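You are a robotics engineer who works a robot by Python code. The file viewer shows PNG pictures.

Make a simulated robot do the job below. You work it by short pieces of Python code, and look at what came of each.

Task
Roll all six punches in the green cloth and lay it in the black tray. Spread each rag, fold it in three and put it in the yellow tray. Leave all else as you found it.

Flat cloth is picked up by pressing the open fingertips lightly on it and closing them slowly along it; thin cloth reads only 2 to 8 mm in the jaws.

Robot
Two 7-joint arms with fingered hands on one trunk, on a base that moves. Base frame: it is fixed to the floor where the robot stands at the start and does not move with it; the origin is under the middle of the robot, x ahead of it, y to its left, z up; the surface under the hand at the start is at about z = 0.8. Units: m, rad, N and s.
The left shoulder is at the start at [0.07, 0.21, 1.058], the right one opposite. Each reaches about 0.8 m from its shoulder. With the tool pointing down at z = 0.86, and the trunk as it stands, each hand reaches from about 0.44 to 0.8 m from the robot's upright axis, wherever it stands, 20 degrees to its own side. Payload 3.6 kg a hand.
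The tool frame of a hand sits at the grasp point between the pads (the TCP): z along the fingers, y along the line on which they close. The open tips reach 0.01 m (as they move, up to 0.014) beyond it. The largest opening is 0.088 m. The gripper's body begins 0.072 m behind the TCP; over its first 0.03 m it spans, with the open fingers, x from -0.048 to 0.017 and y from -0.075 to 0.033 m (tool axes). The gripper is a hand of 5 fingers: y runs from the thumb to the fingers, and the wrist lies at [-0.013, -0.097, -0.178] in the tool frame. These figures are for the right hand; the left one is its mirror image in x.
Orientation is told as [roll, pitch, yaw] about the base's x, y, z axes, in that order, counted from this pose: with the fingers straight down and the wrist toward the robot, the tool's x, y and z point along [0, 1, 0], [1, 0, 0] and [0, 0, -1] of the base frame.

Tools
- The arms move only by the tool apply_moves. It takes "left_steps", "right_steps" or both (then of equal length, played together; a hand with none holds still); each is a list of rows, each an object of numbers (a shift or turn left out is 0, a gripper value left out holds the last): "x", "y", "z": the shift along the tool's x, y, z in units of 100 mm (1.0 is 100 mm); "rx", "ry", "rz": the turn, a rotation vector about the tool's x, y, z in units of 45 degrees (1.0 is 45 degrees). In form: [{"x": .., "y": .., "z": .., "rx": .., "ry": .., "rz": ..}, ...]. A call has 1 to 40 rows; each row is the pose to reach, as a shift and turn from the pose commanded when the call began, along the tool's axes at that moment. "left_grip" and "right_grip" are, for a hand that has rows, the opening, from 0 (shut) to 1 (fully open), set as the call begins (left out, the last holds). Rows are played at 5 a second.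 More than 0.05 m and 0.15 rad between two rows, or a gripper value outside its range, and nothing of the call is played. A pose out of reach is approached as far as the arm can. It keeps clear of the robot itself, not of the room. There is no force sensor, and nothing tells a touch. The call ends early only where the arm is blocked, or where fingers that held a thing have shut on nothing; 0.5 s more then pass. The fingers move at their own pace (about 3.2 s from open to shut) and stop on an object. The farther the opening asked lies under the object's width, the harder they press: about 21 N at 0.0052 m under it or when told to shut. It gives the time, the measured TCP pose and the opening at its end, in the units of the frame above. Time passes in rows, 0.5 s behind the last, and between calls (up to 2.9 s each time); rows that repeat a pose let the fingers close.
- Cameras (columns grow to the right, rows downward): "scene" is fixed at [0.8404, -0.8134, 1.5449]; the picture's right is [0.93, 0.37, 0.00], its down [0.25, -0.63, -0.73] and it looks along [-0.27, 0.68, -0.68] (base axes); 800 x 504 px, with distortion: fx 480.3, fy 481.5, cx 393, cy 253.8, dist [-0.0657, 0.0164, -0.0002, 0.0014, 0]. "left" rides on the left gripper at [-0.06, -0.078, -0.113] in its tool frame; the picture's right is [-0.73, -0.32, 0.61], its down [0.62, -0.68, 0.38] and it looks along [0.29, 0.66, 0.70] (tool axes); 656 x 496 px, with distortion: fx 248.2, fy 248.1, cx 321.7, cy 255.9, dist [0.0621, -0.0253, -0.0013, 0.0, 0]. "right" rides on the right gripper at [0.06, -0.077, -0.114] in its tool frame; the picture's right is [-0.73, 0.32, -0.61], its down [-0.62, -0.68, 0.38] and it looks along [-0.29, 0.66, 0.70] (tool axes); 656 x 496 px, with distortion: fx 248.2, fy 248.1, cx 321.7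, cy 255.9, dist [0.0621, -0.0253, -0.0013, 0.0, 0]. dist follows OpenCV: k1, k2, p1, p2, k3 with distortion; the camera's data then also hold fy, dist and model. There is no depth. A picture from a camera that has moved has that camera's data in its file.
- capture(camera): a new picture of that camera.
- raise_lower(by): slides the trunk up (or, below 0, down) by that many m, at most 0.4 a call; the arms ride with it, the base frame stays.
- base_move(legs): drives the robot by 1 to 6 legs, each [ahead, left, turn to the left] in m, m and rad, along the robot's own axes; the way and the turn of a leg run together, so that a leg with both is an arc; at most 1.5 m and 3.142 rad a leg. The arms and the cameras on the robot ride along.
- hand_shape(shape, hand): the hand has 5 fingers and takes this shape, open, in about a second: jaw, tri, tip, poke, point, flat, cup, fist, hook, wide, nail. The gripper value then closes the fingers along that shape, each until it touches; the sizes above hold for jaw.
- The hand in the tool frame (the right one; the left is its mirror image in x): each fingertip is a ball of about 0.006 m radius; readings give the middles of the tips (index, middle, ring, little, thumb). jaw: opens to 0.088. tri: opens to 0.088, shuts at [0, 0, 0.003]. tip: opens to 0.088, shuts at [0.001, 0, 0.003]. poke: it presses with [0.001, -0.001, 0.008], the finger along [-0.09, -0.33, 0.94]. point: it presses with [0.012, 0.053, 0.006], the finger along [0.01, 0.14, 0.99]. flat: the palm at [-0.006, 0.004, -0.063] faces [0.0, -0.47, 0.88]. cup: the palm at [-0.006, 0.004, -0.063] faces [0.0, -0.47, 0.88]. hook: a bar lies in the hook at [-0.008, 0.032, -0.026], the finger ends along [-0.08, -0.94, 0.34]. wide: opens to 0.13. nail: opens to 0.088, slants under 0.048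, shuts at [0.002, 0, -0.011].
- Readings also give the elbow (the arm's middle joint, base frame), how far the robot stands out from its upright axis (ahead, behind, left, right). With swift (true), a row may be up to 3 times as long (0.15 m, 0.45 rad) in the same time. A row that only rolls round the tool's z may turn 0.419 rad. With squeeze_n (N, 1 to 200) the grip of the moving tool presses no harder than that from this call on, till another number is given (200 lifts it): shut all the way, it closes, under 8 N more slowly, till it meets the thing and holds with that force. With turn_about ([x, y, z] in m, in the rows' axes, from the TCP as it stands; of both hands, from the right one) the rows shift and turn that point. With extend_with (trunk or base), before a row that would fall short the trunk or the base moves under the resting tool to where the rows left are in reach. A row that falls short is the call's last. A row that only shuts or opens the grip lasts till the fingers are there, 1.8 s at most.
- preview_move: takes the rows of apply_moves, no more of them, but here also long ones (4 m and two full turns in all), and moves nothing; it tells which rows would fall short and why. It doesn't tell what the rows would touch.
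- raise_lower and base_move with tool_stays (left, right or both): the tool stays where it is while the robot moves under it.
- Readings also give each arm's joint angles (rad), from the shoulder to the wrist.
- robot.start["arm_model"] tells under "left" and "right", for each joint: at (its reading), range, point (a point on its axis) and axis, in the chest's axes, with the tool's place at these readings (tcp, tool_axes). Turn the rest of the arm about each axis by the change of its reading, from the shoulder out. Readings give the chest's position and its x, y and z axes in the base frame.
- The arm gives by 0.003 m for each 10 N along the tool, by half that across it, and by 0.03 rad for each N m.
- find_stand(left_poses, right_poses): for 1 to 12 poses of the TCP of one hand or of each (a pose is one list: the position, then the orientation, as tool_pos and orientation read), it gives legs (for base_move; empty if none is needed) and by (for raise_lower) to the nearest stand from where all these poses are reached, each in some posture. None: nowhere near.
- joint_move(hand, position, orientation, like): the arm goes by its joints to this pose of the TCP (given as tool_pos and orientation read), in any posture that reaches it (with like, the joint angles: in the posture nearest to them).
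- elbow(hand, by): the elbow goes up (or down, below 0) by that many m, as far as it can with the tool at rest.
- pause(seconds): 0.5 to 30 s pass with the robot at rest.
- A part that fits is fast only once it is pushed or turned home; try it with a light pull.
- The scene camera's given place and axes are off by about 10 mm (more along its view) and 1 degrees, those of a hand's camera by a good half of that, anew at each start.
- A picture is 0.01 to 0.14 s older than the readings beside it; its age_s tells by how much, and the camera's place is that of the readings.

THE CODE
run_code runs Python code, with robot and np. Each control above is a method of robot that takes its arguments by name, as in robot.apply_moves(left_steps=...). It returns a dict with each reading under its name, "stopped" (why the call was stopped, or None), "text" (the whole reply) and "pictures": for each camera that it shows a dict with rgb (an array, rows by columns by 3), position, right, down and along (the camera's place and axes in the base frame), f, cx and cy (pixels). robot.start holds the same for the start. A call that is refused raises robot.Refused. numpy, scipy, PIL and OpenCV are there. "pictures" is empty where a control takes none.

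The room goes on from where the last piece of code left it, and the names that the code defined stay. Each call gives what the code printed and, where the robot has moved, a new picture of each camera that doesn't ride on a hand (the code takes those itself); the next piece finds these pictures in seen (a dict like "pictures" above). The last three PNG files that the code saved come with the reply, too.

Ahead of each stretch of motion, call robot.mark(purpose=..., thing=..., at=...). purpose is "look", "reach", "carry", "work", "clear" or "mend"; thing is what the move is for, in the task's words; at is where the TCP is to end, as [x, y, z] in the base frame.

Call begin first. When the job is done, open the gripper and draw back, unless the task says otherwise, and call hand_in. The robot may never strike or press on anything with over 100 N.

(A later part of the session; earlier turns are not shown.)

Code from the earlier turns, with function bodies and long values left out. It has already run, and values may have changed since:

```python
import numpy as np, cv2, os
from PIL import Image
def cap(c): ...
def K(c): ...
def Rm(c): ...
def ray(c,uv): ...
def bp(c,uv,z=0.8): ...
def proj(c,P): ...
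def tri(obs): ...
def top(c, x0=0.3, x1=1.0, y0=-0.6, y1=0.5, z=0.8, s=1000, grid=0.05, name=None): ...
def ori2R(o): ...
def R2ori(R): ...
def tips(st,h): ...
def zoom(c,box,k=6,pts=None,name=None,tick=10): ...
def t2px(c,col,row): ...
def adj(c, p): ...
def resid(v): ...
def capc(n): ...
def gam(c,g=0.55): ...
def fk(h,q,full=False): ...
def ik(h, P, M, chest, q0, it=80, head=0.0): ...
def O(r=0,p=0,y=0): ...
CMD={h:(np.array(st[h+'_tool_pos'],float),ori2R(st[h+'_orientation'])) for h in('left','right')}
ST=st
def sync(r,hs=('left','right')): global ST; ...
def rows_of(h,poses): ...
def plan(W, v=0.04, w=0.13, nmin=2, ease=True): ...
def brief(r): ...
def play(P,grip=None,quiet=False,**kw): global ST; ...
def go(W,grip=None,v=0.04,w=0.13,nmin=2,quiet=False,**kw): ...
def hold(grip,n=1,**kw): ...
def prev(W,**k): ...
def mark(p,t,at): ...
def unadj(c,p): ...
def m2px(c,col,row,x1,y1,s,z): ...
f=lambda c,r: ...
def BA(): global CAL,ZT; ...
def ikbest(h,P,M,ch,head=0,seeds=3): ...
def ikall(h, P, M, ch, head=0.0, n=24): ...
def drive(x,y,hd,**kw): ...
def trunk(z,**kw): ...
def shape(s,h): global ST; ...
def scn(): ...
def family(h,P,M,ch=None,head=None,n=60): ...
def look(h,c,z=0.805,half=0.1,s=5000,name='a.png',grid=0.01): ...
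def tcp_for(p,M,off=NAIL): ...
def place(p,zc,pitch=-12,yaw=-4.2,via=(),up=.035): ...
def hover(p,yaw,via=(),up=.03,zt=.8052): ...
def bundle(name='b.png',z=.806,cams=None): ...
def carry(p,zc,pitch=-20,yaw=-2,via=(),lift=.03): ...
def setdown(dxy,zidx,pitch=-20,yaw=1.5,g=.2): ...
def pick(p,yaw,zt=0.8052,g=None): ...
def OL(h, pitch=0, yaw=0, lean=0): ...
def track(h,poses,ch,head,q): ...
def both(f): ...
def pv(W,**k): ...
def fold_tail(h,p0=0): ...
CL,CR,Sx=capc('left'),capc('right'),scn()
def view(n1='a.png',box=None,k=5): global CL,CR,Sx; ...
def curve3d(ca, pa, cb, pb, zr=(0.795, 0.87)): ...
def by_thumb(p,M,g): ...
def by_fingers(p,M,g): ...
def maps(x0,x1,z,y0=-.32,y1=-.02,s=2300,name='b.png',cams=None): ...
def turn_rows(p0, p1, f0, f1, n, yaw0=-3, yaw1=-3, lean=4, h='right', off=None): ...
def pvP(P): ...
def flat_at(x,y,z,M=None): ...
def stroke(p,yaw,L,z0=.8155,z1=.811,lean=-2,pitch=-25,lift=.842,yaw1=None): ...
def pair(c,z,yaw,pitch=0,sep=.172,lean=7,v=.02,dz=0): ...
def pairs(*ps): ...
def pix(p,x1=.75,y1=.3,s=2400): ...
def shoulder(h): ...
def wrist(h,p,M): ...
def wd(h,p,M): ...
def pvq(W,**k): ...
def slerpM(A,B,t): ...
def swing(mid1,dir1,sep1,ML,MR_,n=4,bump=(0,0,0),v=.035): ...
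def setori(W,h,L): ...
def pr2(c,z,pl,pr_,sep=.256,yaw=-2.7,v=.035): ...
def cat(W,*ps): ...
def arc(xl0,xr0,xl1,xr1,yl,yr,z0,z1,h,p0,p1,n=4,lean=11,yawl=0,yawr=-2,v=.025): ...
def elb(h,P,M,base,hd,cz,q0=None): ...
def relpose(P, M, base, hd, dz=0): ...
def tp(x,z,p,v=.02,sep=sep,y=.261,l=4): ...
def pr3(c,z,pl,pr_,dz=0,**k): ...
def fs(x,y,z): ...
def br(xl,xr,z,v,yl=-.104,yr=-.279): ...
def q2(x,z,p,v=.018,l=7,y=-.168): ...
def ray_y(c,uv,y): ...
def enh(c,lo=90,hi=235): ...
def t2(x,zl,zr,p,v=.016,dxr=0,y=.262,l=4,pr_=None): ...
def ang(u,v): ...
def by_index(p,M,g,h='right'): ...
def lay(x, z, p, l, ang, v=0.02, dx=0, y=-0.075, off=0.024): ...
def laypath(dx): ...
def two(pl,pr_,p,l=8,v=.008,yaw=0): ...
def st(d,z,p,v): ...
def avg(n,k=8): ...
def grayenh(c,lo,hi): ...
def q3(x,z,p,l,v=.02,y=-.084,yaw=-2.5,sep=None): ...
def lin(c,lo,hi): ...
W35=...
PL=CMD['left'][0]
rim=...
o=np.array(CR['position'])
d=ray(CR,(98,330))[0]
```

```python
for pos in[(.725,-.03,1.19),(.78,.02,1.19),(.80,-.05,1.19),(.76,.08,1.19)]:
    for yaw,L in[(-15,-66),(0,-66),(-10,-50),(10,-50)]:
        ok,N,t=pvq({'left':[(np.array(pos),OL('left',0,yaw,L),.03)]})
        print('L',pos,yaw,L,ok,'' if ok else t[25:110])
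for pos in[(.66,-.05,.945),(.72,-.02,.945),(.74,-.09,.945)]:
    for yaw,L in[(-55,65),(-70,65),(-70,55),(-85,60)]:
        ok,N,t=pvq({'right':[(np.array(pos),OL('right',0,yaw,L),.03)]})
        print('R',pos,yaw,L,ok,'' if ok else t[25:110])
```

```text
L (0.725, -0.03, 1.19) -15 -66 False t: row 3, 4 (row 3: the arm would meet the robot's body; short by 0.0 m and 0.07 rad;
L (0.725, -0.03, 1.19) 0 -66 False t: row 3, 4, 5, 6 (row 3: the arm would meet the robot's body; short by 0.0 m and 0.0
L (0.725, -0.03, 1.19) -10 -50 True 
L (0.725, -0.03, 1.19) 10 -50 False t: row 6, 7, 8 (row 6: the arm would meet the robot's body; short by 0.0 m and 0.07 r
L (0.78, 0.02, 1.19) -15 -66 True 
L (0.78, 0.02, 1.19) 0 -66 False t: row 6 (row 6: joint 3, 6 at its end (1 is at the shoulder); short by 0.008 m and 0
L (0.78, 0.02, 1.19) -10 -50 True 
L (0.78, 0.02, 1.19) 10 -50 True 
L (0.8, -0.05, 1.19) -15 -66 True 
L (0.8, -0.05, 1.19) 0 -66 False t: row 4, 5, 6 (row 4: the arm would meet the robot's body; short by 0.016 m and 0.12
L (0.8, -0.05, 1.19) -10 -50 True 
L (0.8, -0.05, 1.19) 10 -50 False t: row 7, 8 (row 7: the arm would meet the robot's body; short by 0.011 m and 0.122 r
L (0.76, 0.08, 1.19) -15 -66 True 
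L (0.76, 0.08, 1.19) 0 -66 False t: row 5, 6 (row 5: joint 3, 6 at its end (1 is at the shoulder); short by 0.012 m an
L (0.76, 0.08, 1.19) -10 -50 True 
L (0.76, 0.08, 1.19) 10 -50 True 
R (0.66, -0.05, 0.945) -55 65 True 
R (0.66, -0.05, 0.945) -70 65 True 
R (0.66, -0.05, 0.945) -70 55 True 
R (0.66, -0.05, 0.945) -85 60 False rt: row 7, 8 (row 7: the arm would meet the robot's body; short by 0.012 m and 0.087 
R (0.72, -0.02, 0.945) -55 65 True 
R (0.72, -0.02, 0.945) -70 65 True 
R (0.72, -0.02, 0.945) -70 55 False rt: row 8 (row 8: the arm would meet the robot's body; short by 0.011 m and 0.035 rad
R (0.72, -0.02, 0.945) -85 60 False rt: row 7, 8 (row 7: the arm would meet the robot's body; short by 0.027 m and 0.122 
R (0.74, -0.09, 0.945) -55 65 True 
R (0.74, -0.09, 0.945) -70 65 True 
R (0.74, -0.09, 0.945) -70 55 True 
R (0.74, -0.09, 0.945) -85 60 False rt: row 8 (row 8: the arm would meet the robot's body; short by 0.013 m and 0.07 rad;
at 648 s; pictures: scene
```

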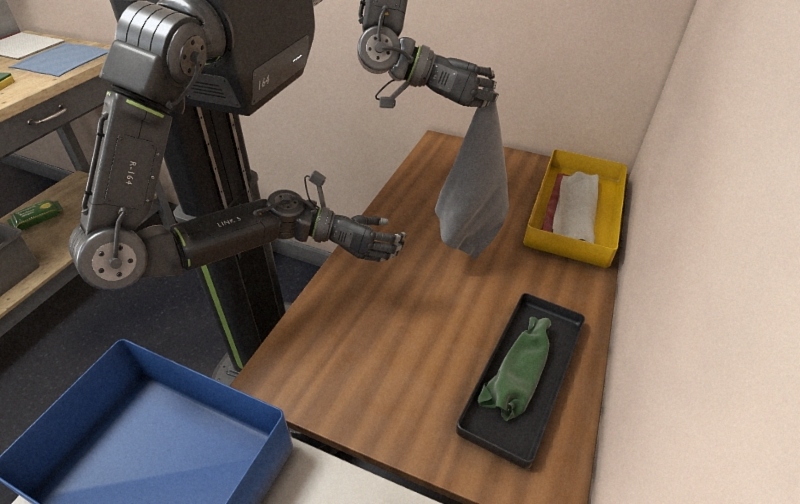

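```python
view()
print(CMD)
```

```text
{'left': (array([ 0.725, -0.03 ,  1.19 ]), array([[ 0.2333,  0.8192,  0.524 ],
       [ 0.3332, -0.5736,  0.7483],
       [ 0.9135, -0.    , -0.4067]])), 'right': (array([ 0.605, -0.165,  0.965]), array([[ 0.1962,  0.8192,  0.539 ],
       [ 0.2802, -0.5736,  0.7698],
       [ 0.9397, -0.    , -0.342 ]]))}
at 649 s; pictures: a.png
```

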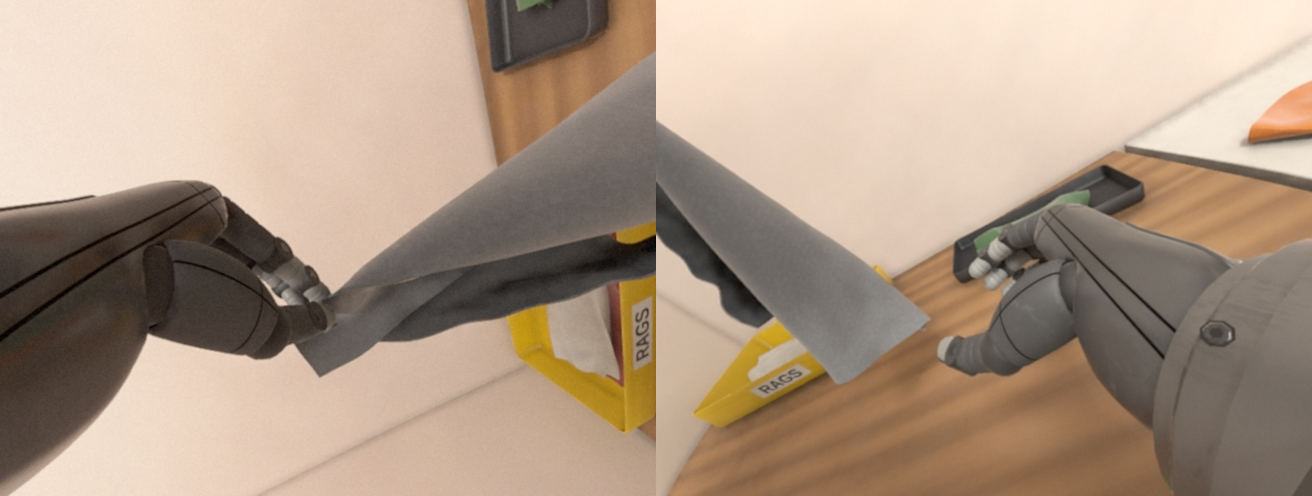

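```python
S=avg('scene',4)
Image.fromarray(gam(S,.8)['rgb']).resize((1600,1008),Image.LANCZOS).save('full.png')
zoom(gam(S,.7),(380,60,540,290),5,name='s.png',tick=20)
CRa=avg('right',3)
zoom(gam(CRa,.7),(0,100,400,496),3,name='r.png',tick=20)
print(ST['text'])
```

```text
t: 641.3
left_tool_pos: [0.7253, -0.0297, 1.1904]
left_orientation: [1.154, -0.002, -0.613]
left_width: 0.0006
left_shape: jaw
left_fingertips: [[-0.0044, 0.0031, 0.0041], [0.0088, 0.006, 0.0031], [0.0226, -0.0015, -0.0006], [0.0364, 0.0003, -0.0108], [-0.0014, -0.0087, 0.0027]]
left_joint angles: [2.375, -0.161, -2.379, 2.143, 1.005, -1.408, 1.339]
left_elbow: [0.528, 0.054, 1.521]
right_tool_pos: [0.6047, -0.1645, 0.9648]
right_orientation: [1.223, 0.002, -0.614]
right_width: 0.0426
right_shape: jaw
right_fingertips: [[0.0049, 0.0275, 0.0031], [-0.0096, 0.0286, 0.0038], [-0.0227, 0.0287, 0.0009], [-0.0363, 0.0305, -0.0099], [0.0008, -0.0277, 0.0027]]
right_joint angles: [-0.204, 0.752, -0.897, 2.169, -1.047, -0.759, 2.831]
right_elbow: [0.276, -0.491, 1.081]
left joints allow a turn about the tool's z of: [2.094, 0.0]
right joints allow a turn about the tool's z of: [1.745, -0.349]
trunk travel left (down, up): [-0.855, 0.085]
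robot x, y, heading: [0.236, -0.0881, 0.006]
stands out: [0.52, 0.27, 0.27, 0.48]
chest position: [0.238, -0.0885, 1.3193]
chest axes: [[1.0, 0.0012, -0.0017], [-0.0012, 1.0, 0.0009], [0.0017, -0.0009, 1.0]]
at 649 s; pictures: full.png, s.png, r.png
```

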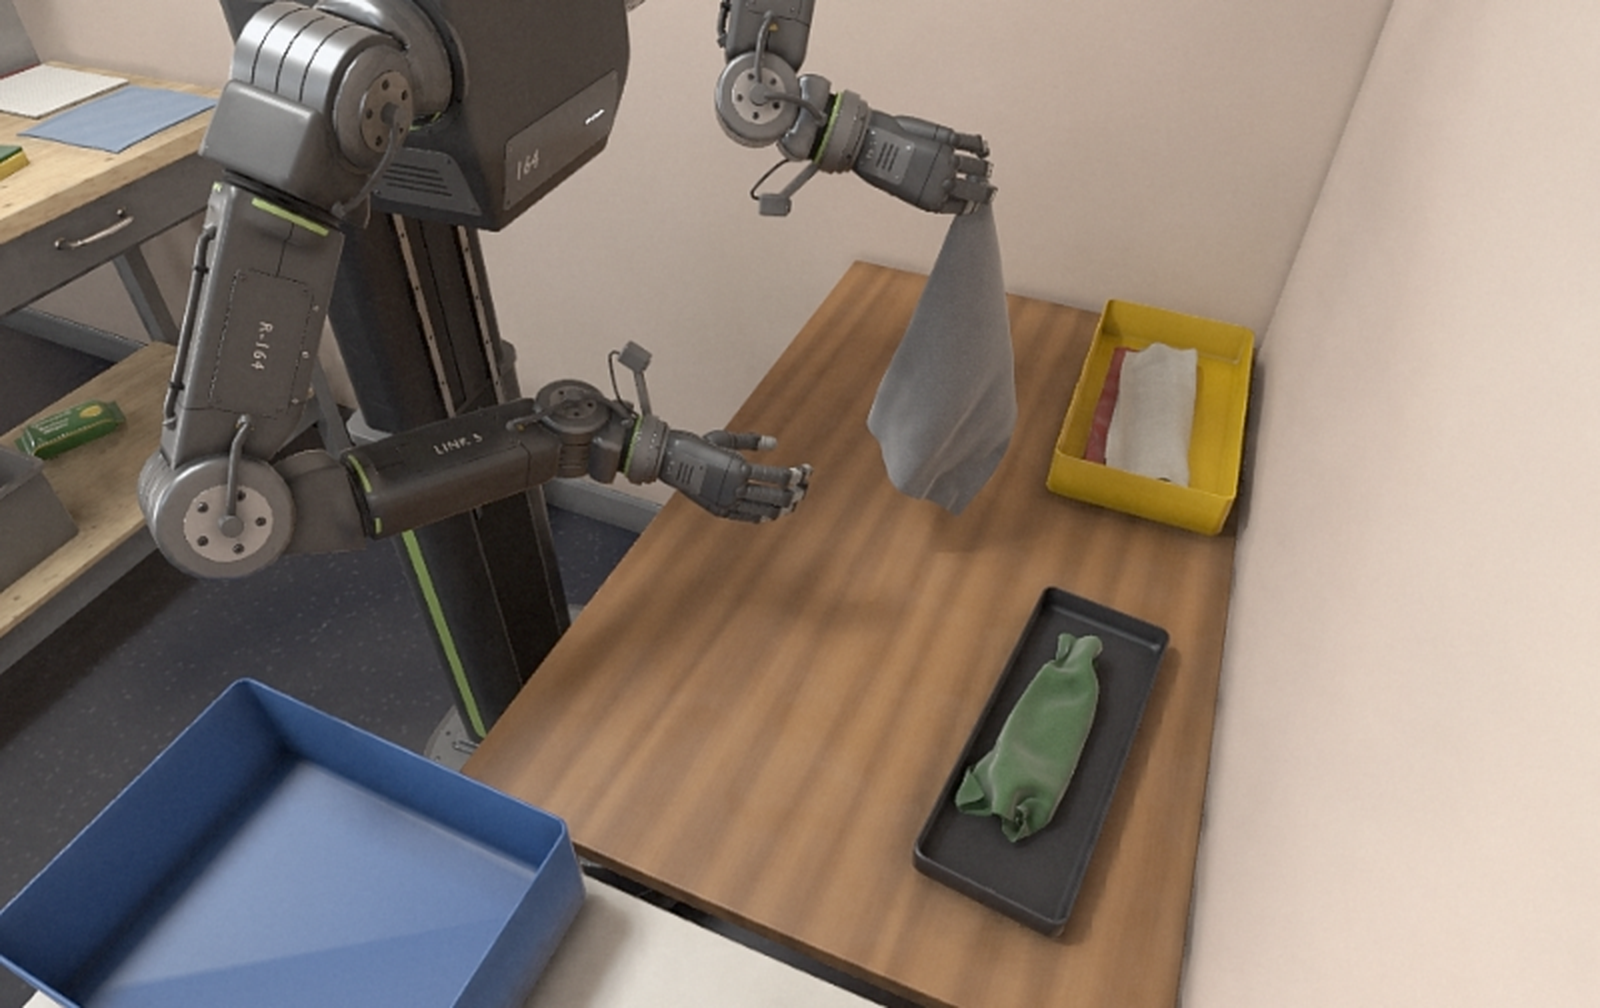

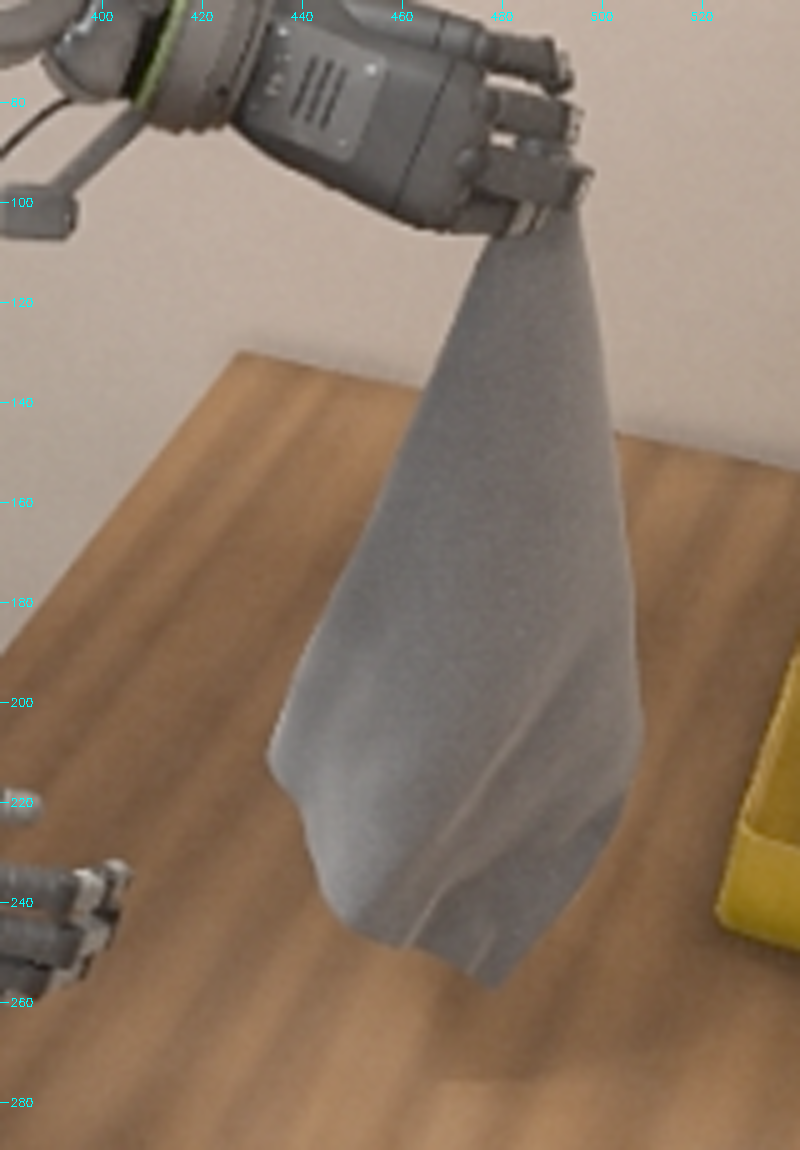

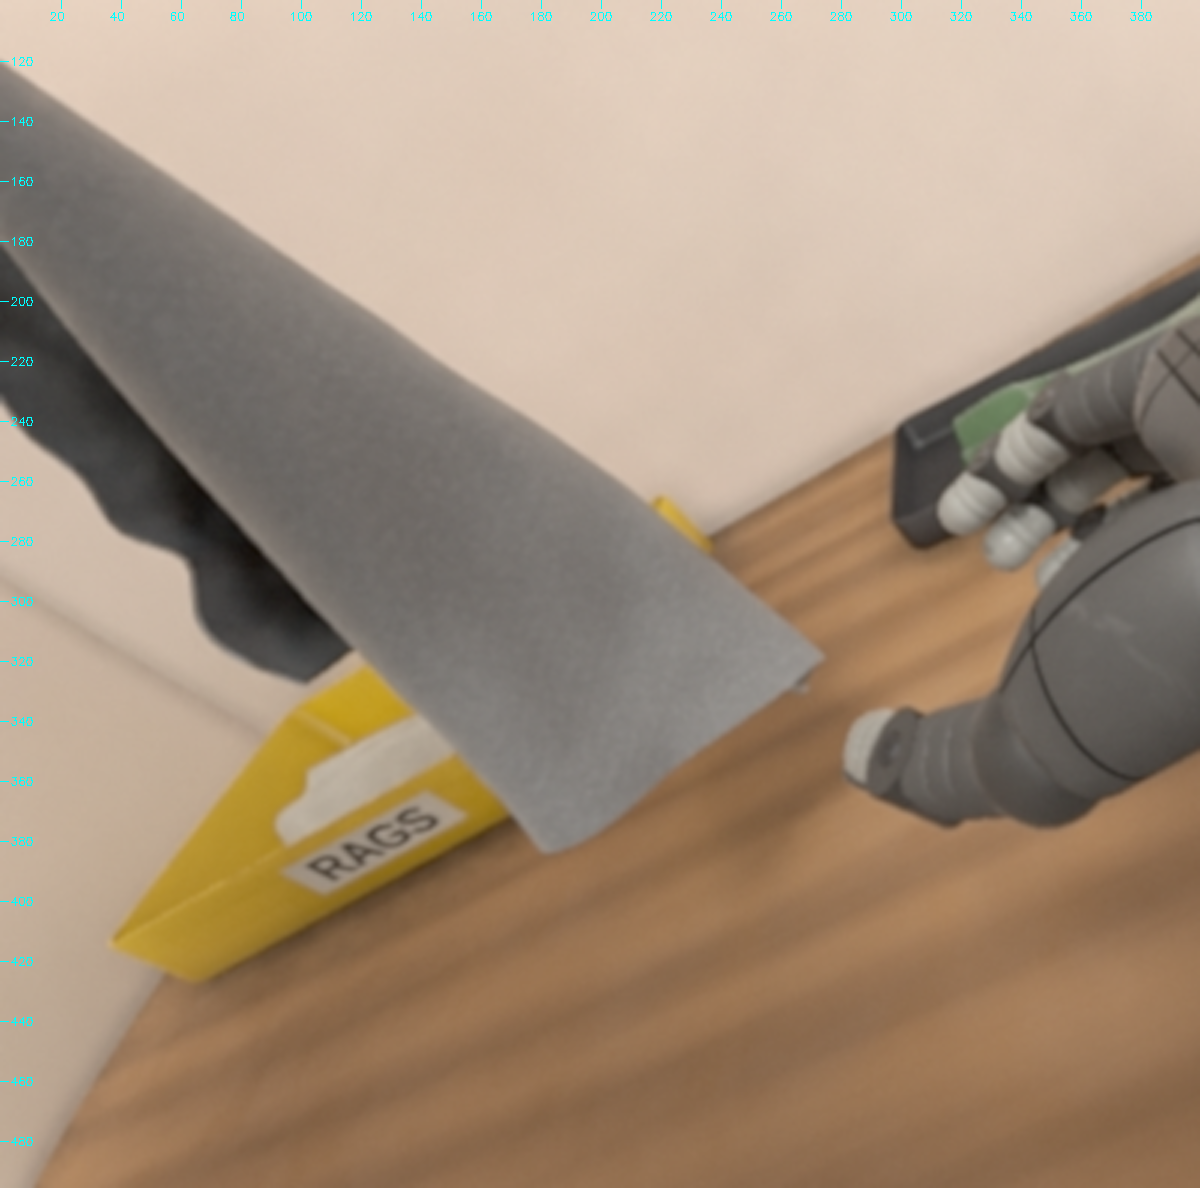

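```python
for (pl,yl,ll) in [((.78,.03,1.19),5,-45),((.78,.03,1.19),0,-35),((.78,.05,1.19),10,-45),((.78,.05,1.19),0,-45)]:
    W={'left':[(np.array(pl),OL('left',0,yl,ll),.015)],'right':[(np.array([.62,-.09,.955]),OL('right',0,-55,65),.015)]}
    print(pl,yl,ll,pvq(W,w=.08),round(wd('left',np.array(pl),OL('left',0,yl,ll)),3),round(wd('right',*W['right'][0][:2]),3))
```

```text
(0.78, 0.03, 1.19) 5 -45 (True, 11, 'every row is in reach') 0.445 0.377
(0.78, 0.03, 1.19) 0 -35 (True, 12, 'every row is in reach') 0.421 0.377
(0.78, 0.05, 1.19) 10 -45 (True, 12, 'every row is in reach') 0.449 0.377
(0.78, 0.05, 1.19) 0 -45 (True, 10, 'every row is in reach') 0.423 0.377
at 649 s; pictures: scene
```

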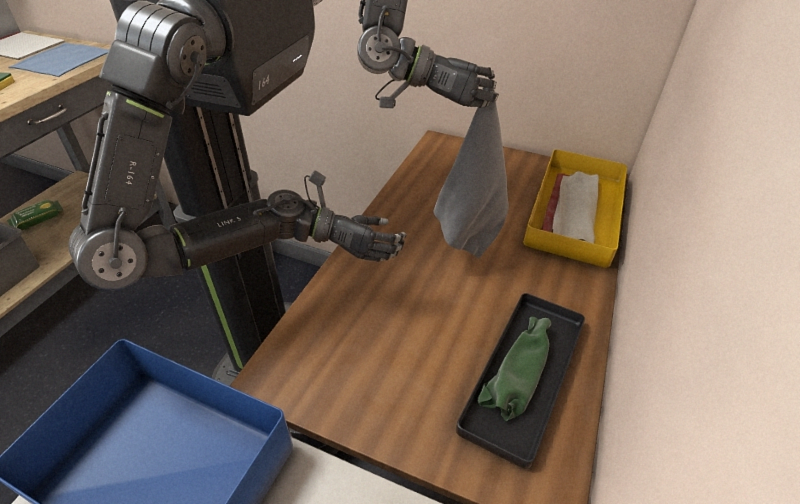

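```python
mark('mend','grey rag',[.62,-.09,.96])
W={'left':[(np.array([.78,.03,1.20]),OL('left',0,5,-45),.015)],'right':[(np.array([.62,-.09,.96]),OL('right',0,-55,65),.015)]}
print(pvq(W,w=.07))
go(W,w=.07)
```

```text
(True, 13, 'every row is in reach')
t=653.3 stopped=None
 l [0.7803 0.0302 1.2008] ori[45.1 -0.2  5. ] w=0.0006 el[0.55 0.1  1.5 ] q[ 2.28 -0.   -2.4   1.68  1.5  -1.42  1.27]
 r [ 0.6199 -0.0899  0.96  ] ori[ 64.9   0.1 -54.9] w=0.0426 el[ 0.27 -0.35  1.02] q[-0.18  0.26 -0.98  2.   -1.14 -1.17  2.57] 
 chest [0.2384, -0.0876, 1.3191] base [0.236, -0.0881, 0.006]
at 653 s; pictures: scene
```

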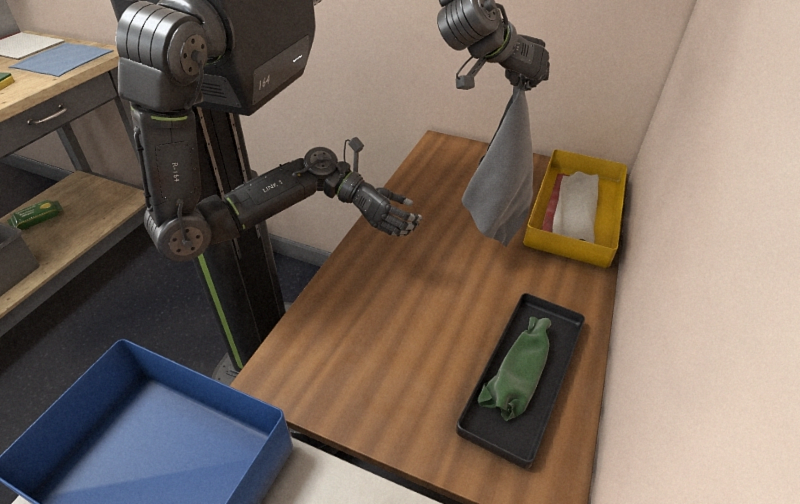

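```python
view()
S=avg('scene',3);CRa=avg('right',3)
zoom(gam(S,.7),(400,50,560,280),5,name='s.png',tick=20)
zoom(gam(CRa,.7),(0,100,400,496),3,name='r.png',tick=20)
```

```text
at 655 s; pictures: a.png, s.png, r.png
```

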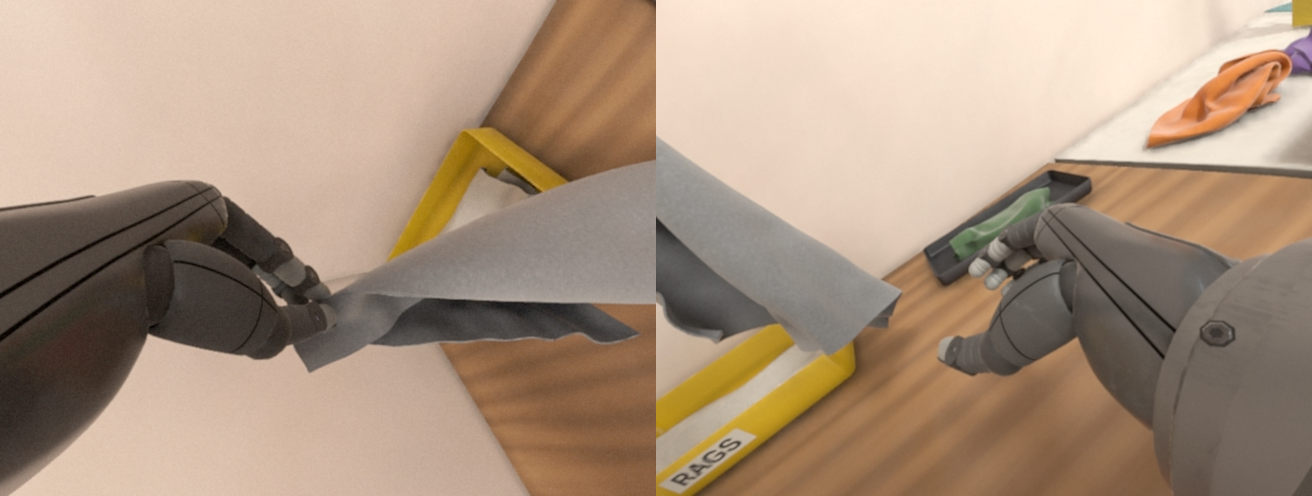

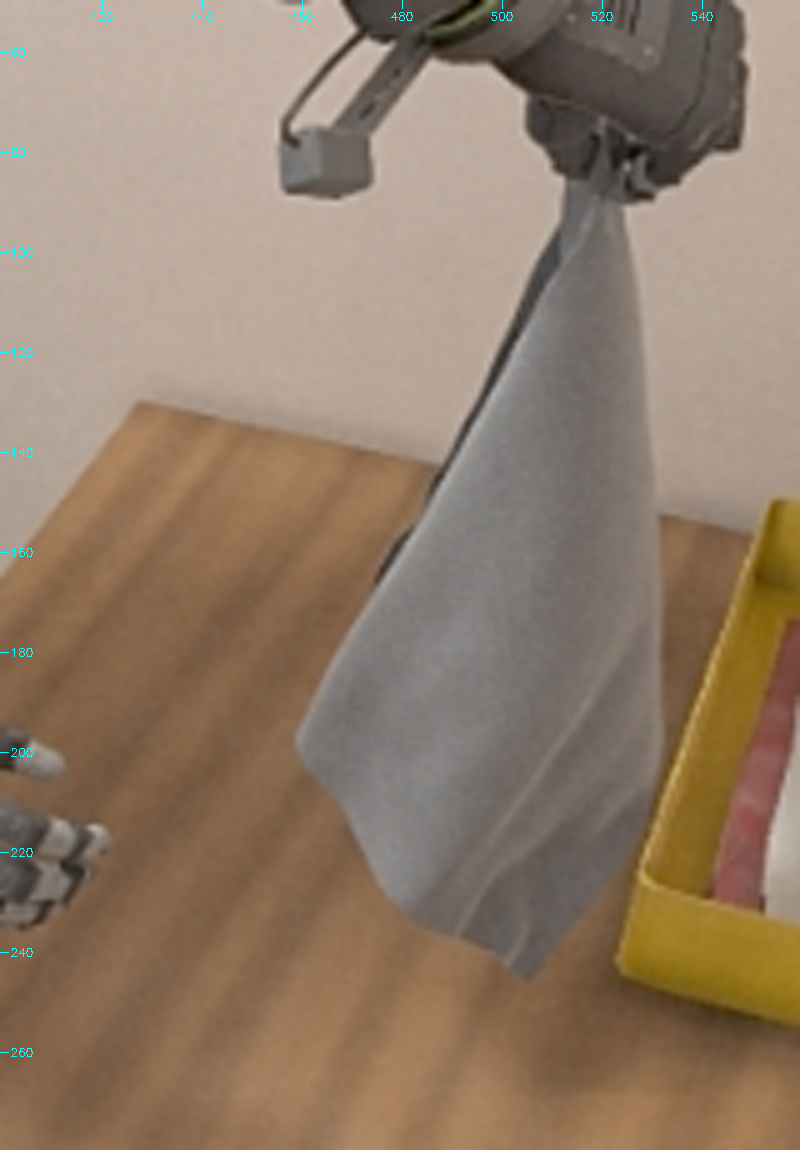

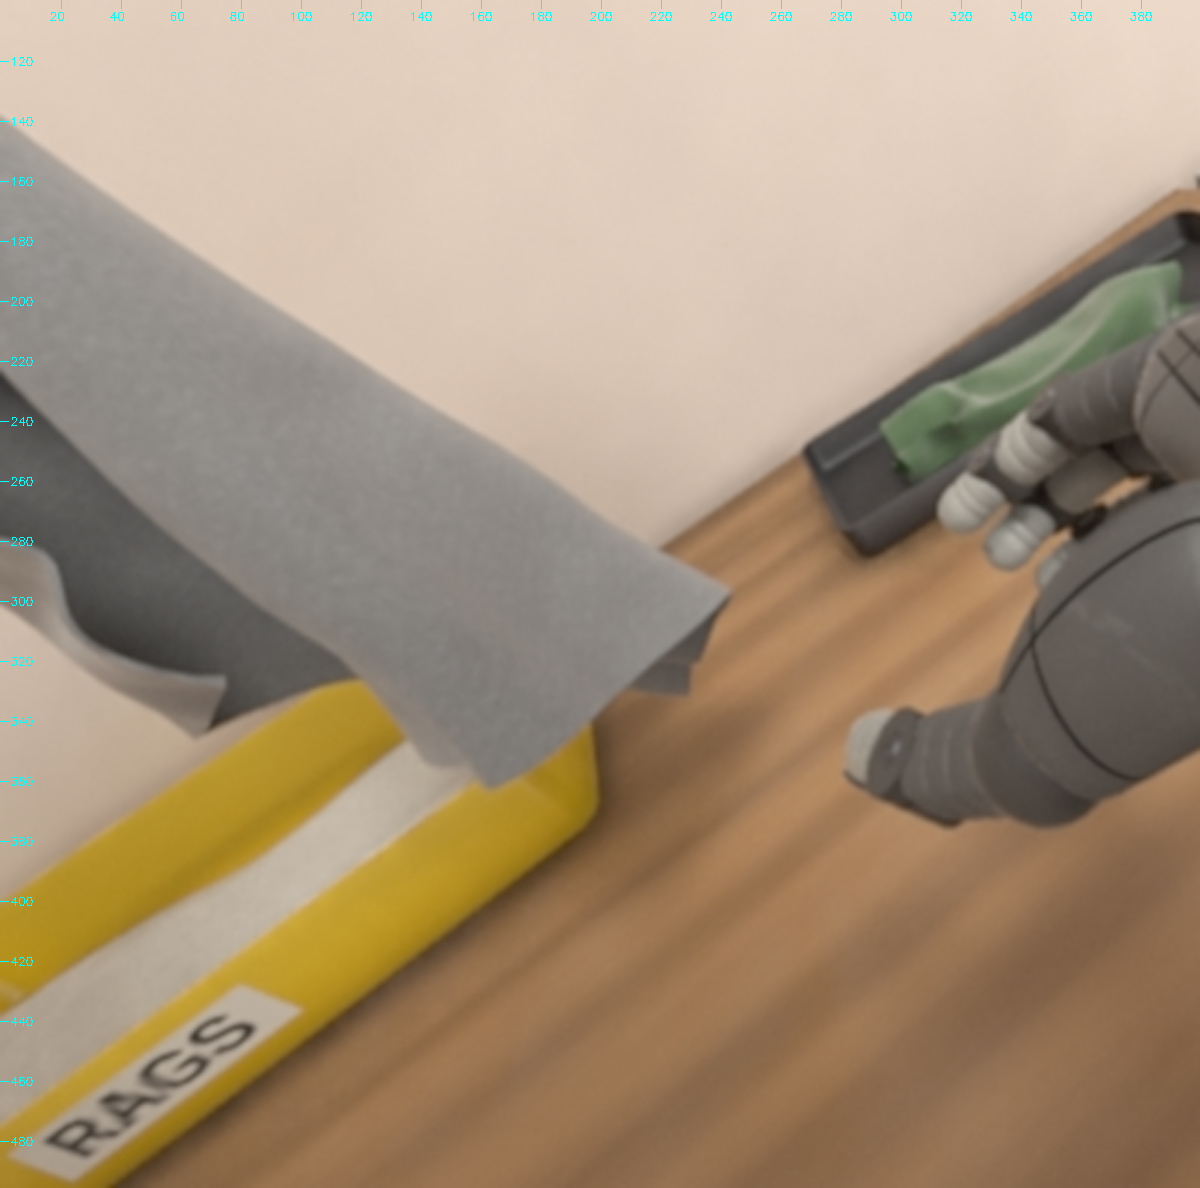

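```python
view()
S=avg('scene',3);CRa=avg('right',3);CLa=avg('left',2)
zoom(gam(S,.7),(440,130,550,260),9,name='s.png',tick=10)
zoom(gam(CRa,.7),(40,240,280,400),5,name='r.png',tick=10)
print(tri([(S,(459,197.5)),(CRa,(164,363))]))
print(tri([(S,(480,232)),(CRa,(243,298))]))
print(tri([(S,(505,246)),(CRa,(229,331))]))
```

```text
(array([0.6937, 0.0144, 0.9438]), [array([ 0.8, -1.7]), array([6. , 0.4])])
(array([ 0.7568, -0.0488,  0.9121]), [array([ 0.1, -0.1]), array([0.3, 0.1])])
(array([ 0.8103, -0.002 ,  0.8511]), [array([ 0.1, -0.1]), array([0.3, 0. ])])
at 658 s; pictures: a.png, s.png, r.png
```

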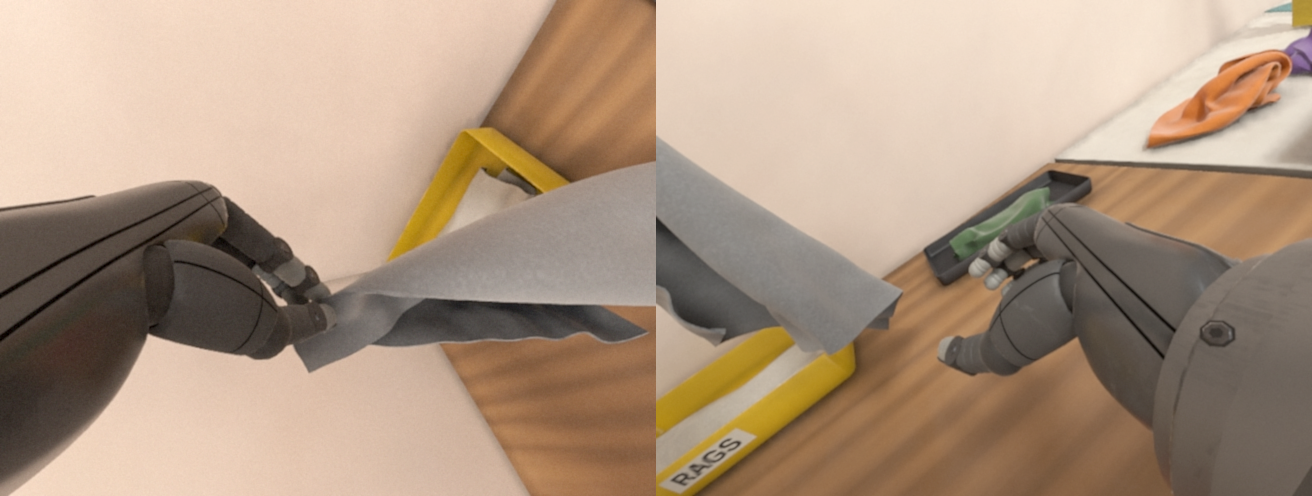

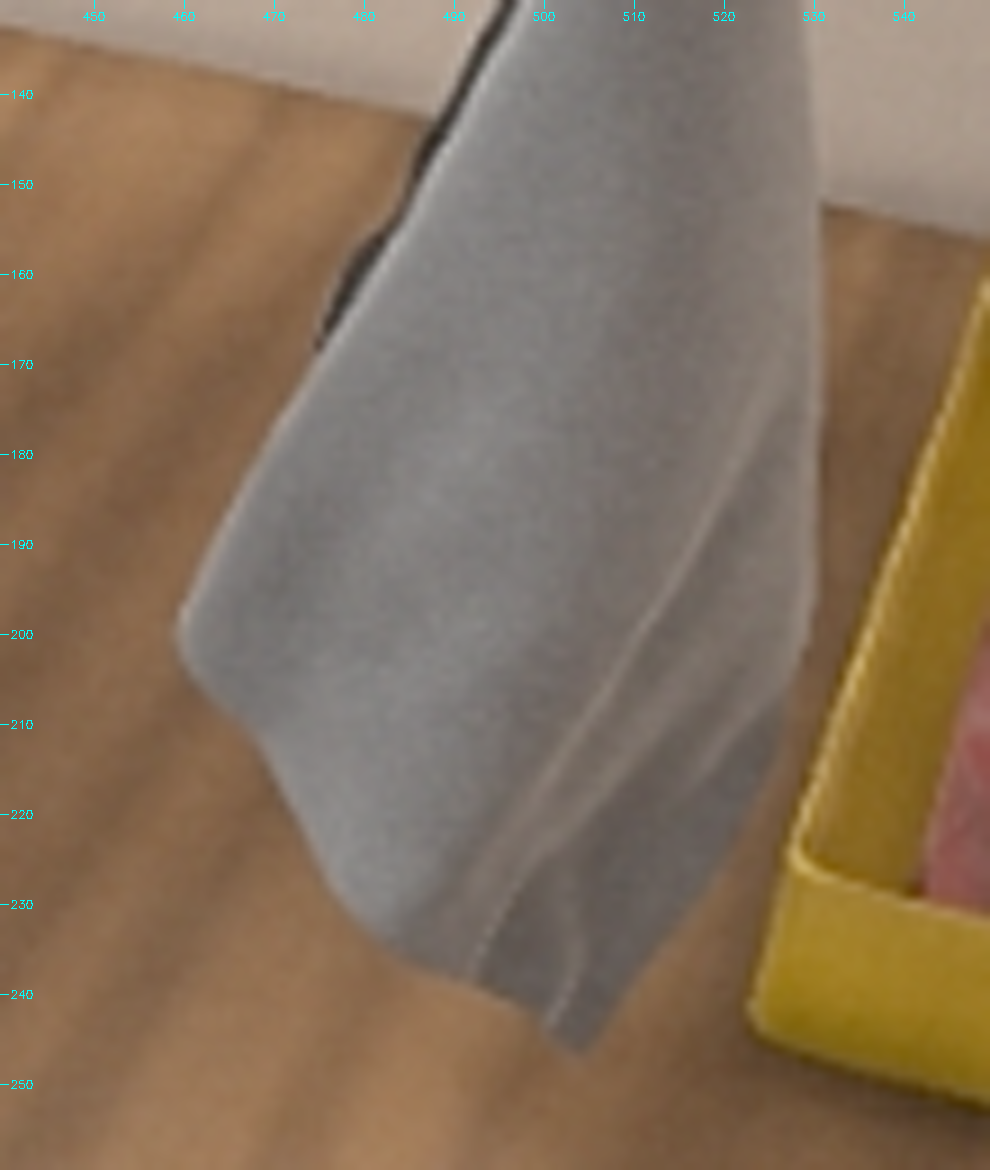

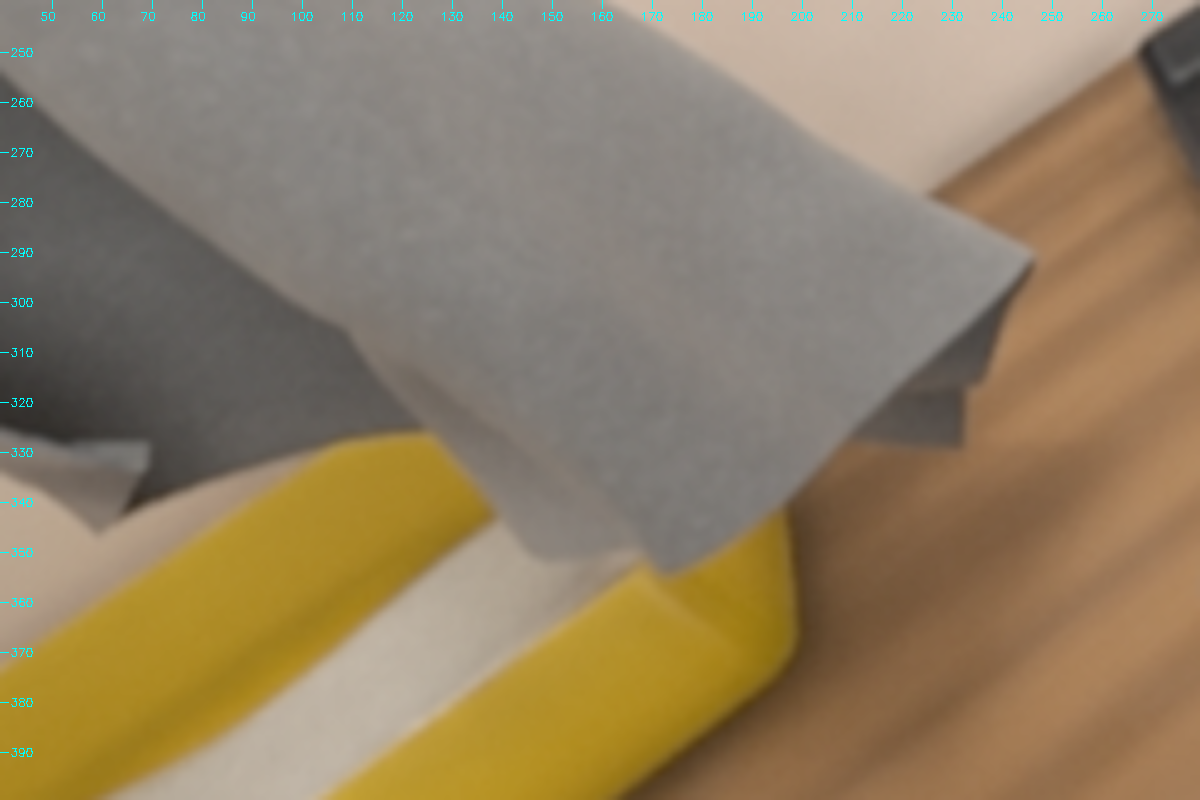

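```python
S=avg('scene',2);CRa=avg('right',2)
zoom(gam(CRa,.7),(40,240,280,400),4,name='r.png',tick=10)
```

```text
at 658 s; pictures: r.png
```

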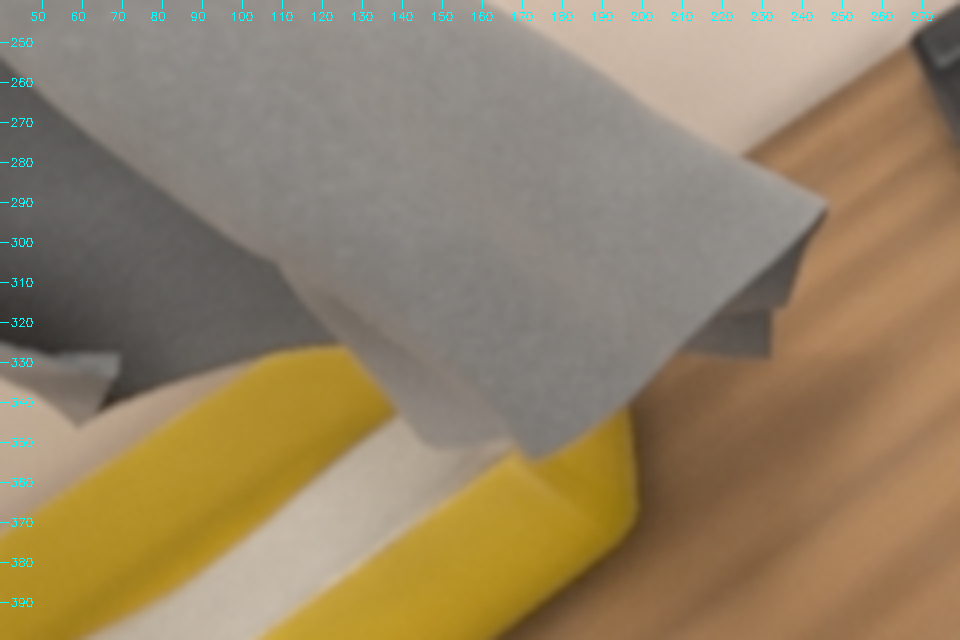

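```python
S=avg('scene',3);CRa=avg('right',3)
zoom(gam(S,.7),(440,130,550,260),9,name='s.png',tick=10)
zoom(gam(CRa,.7),(40,240,280,400),5,name='r.png',tick=10)
```

```text
at 658 s; pictures: s.png, r.png
```

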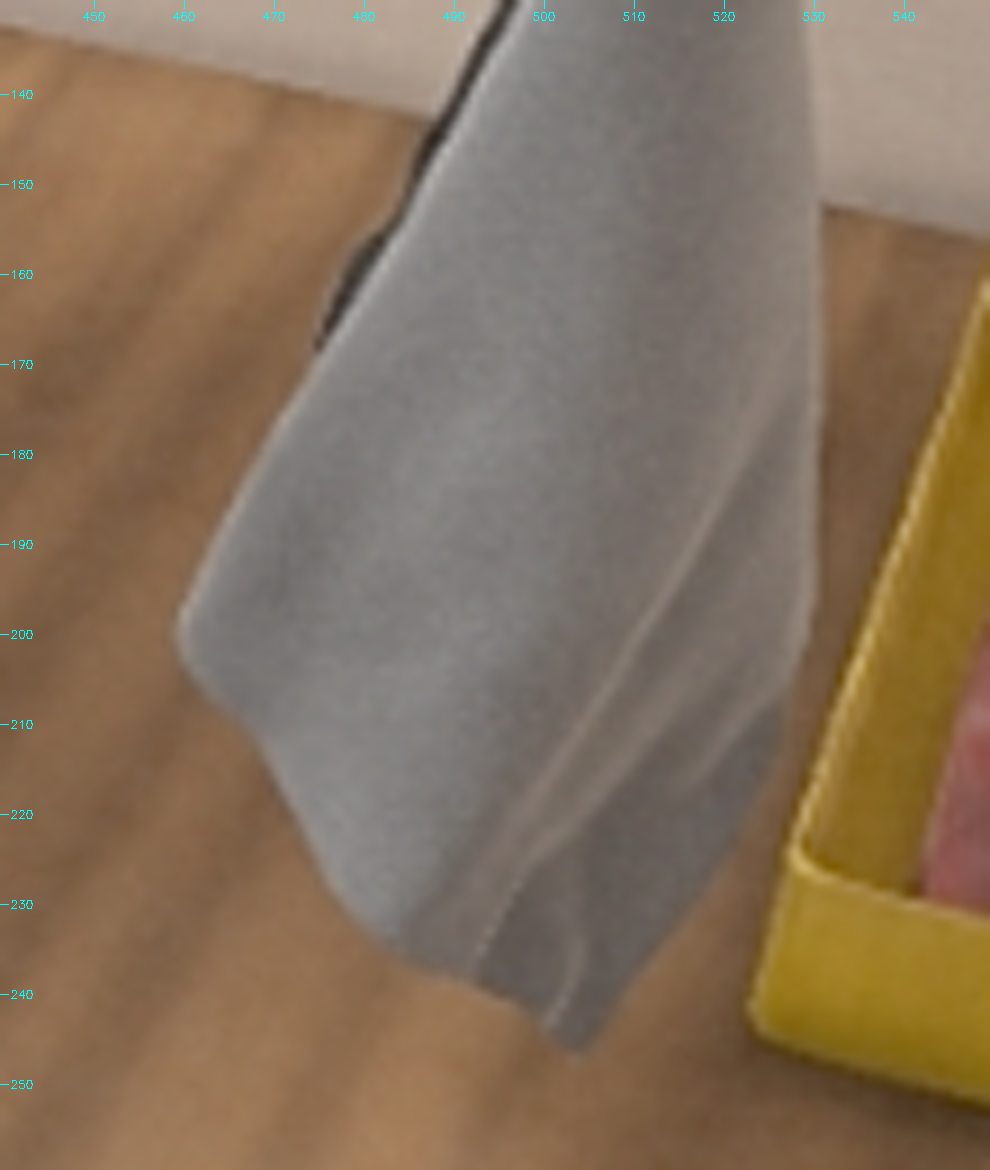

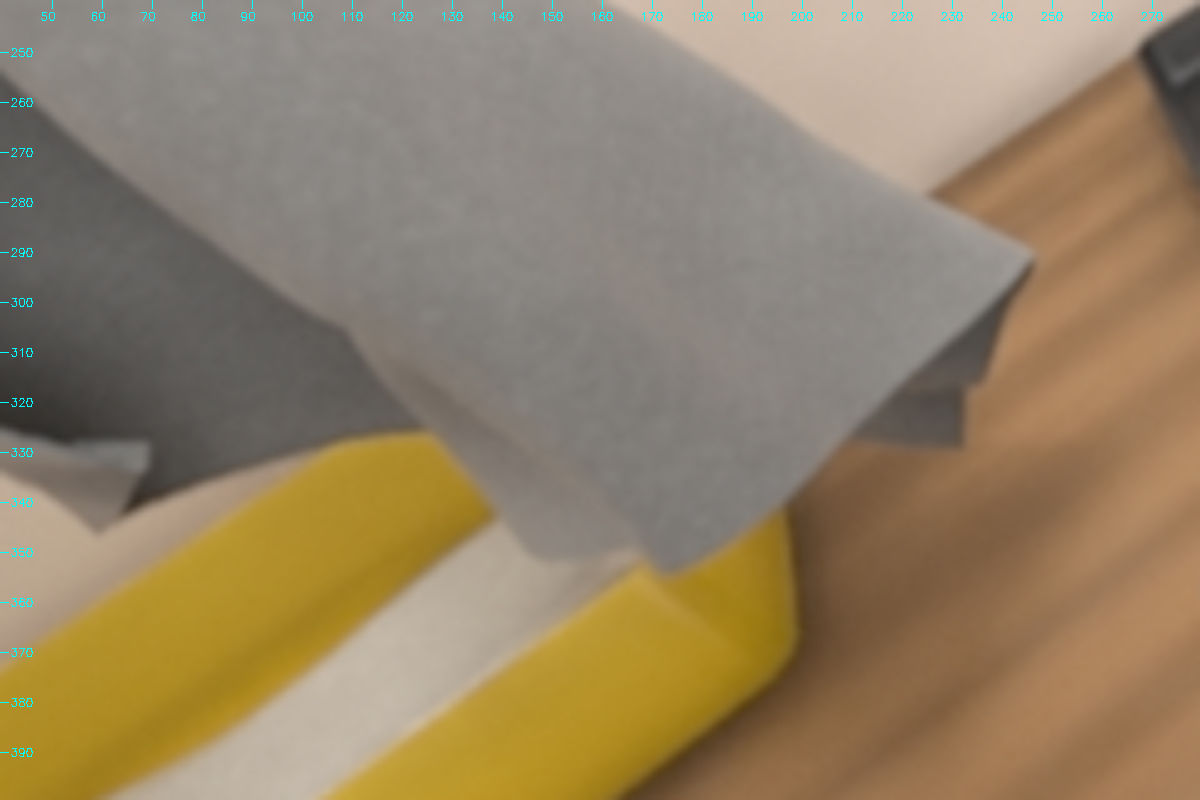

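```python
F1=tri([(S,(459.5,201)),(CRa,(172,355))]);print(F1);F1=F1[0]
F2=tri([(S,(480,233)),(CRa,(246,291))]);print(F2)
print(tri([(S,(504,247)),(CRa,(232,329))]))
L0=CMD['left'][0]
r_=ray(CRa,(147,351));print(r_)
o=np.array(CRa['position'])
d=r_[1] if isinstance(r_,tuple) else r_
d=np.array(d).ravel();d/=np.linalg.norm(d)
for t in np.arange(.2,.42,.02):
    p=o+d*t;print(round(t,2),p.round(3),round(np.linalg.norm(p-L0),3),round(np.linalg.norm(p-F1),3),np.round(proj(S,p),0))
print(np.linalg.norm(F1-L0))
```

```text
(array([0.6974, 0.0079, 0.9416]), [array([ 1.1, -2.3]), array([7.8, 0.6])])
(array([ 0.7581, -0.056 ,  0.9158]), [array([ 0.2, -0.2]), array([0.6, 0.1])])
(array([ 0.8089, -0.0067,  0.8516]), [array([ 0.1, -0.1]), array([0.2, 0. ])])
[[ 0.8095  0.3919 -0.4371]]
0.2 [0.67  0.004 0.977] 0.25 0.045 [[449. 183.]]
0.22 [0.686 0.012 0.968] 0.251 0.029 [[457. 186.]]
0.24 [0.702 0.02  0.959] 0.253 0.022 [[465. 189.]]
0.26 [0.718 0.028 0.951] 0.257 0.03 [[473. 192.]]
0.28 [0.734 0.036 0.942] 0.262 0.046 [[480. 195.]]
0.3 [0.751 0.043 0.933] 0.269 0.065 [[488. 198.]]
0.32 [0.767 0.051 0.925] 0.277 0.084 [[495. 201.]]
0.34 [0.783 0.059 0.916] 0.286 0.103 [[503. 204.]]
0.36 [0.799 0.067 0.907] 0.296 0.123 [[510. 206.]]
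0.38 [0.815 0.075 0.898] 0.307 0.142 [[517. 209.]]
0.4 [0.832 0.083 0.89 ] 0.319 0.162 [[524. 212.]]
0.2721765736123191
at 658 s; pictures: none, as the robot has not moved
```

```python
rimS=[(459,199),(460,203),(464,207),(468,212),(472,220),(476,228),(480,233),(486,236.5),(492,239),(500,243.5),(504,247.5)]
rimR=[(172,355),(178,354),(186,349),(196,341),(208,329),(222,315),(235,303),(246,291)]
print(curve3d(CRa,rimR,S,rimS,(.88,.98)).round(4))
foldS=[(459,199),(462,193),(466,185),(470,178),(475,169),(480,161),(485,152),(492,139)]
foldR=[(168,350),(160,340),(148,329),(135,319),(122,311),(108,304),(80,284),(50,260)]
print(curve3d(CRa,foldR,S,foldS,(.92,1.1)).round(4))
print(CRa['position'])
for g in (.5,.6):
  print(by_thumb.__doc__)
```

```text
[[ 0.696   0.01    0.9472  3.408 ]
 [ 0.6956  0.0069  0.9449  1.6401]
 [ 0.6959  0.001   0.9439  0.0529]
 [ 0.6999 -0.0063  0.9415  0.0908]
 [ 0.7156 -0.0141  0.9338  0.0132]
 [ 0.7288 -0.0274  0.9285  0.0156]
 [ 0.7407 -0.0414  0.9231  0.0911]
 [ 0.7709 -0.0547  0.9088  0.0129]]
[[0.6976 0.0095 0.9519 0.0685]
 [0.7    0.0082 0.9615 0.0815]
 [0.7031 0.0082 0.973  0.1587]
 [0.7073 0.0096 0.9832 0.3658]
 [0.7105 0.0116 0.9922 0.3879]
 [0.7119 0.0137 1.0013 0.3839]
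 [0.7202 0.0171 1.0199 0.5035]
 [0.7259 0.0184 1.0404 0.3361]]
[ 0.5077 -0.0741  1.0644]
None
None
at 658 s; pictures: none, as the robot has not moved
```

```python
T=np.array([.719,.004,.958])
for yaw in (-65,-70,-75,-80):
  for lean in (45,55,65,75):
    M=OL('right',0,yaw,lean);a=np.array([np.cos(np.radians(90+yaw)),np.sin(np.radians(90+yaw)),0])
    W={'right':[(T-a*.055,M,.02),(T,M,.01)]}
    print(yaw,lean,pvq(W,w=.1))
```

```text
-65 45 (False, 11, "right hand would fall short: row 4, 5, 6, 7, 8, 9, 10, 11 (row 4: the arm would meet the robot's body; short by 0.01 m and 0.035 rad; the last pose is in reach with the t")
-65 55 (False, 11, "right hand would fall short: row 6, 7, 8, 9, 10, 11 (row 6: the arm would meet the robot's body; short by 0.009 m and 0.0 rad; the last pose is in reach with the trunk mo")
-65 65 (True, 11, 'every row is in reach')
-65 75 (True, 11, 'every row is in reach')
-70 45 (False, 11, "right hand would fall short: row 4, 5, 6, 7, 8, 9, 10, 11 (row 4: the arm would meet the robot's body; short by 0.019 m and 0.087 rad; no clear posture reaches the last p")
-70 55 (False, 11, "right hand would fall short: row 4, 5, 6, 7, 8, 9, 10, 11 (row 4: the arm would meet the robot's body; short by 0.007 m and 0.017 rad; no clear posture reaches the last p")
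-70 65 (False, 11, "right hand would fall short: row 5, 6, 7, 8, 9, 10, 11 (row 5: the arm would meet the robot's body; short by 0.003 m and 0.0 rad; the last pose is in reach with the trunk")
-70 75 (False, 11, "right hand would fall short: row 7, 8, 9, 10, 11 (row 7: the arm would meet the robot's body; short by 0.007 m and 0.0 rad; the last pose is in reach with the trunk moved")
-75 45 (False, 12, "right hand would fall short: row 4, 5, 6, 7, 8, 9, 10, 11, 12 (row 4: the arm would meet the robot's body; short by 0.02 m and 0.105 rad; no clear posture reaches the las")
-75 55 (False, 12, "right hand would fall short: row 4, 5, 6, 7, 8, 9, 10, 11, 12 (row 4: the arm would meet the robot's body; short by 0.013 m and 0.052 rad; no clear posture reaches the la")
-75 65 (False, 12, "right hand would fall short: row 4, 5, 6, 7, 8, 9, 10, 11, 12 (row 4: the arm would meet the robot's body; short by 0.004 m and 0.017 rad; no clear posture reaches the la")
-75 75 (False, 12, "right hand would fall short: row 5, 6, 7, 8, 9, 10, 11, 12 (row 5: the arm would meet the robot's body; short by 0.012 m and 0.035 rad; no clear posture reaches the last ")
-80 45 (False, 13, "right hand would fall short: row 4, 5, 6, 7, 8, 9, 10, 11, 12, 13 (row 4: the arm would meet the robot's body; short by 0.019 m and 0.122 rad; no clear posture reaches th")
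-80 55 (False, 12, "right hand would fall short: row 3, 4, 5, 6, 7, 8, 9, 10, 11, 12 (row 3: the arm would meet the robot's body; short by 0.004 m and 0.017 rad; no clear posture reaches the")
-80 65 (False, 12, "right hand would fall short: row 4, 5, 6, 7, 8, 9, 10, 11, 12 (row 4: the arm would meet the robot's body; short by 0.016 m and 0.07 rad; no clear posture reaches the las")
-80 75 (False, 12, "right hand would fall short: row 4, 5, 6, 7, 8, 9, 10, 11, 12 (row 4: the arm would meet the robot's body; short by 0.011 m and 0.052 rad; no clear posture reaches the la")
at 658 s; pictures: scene
```

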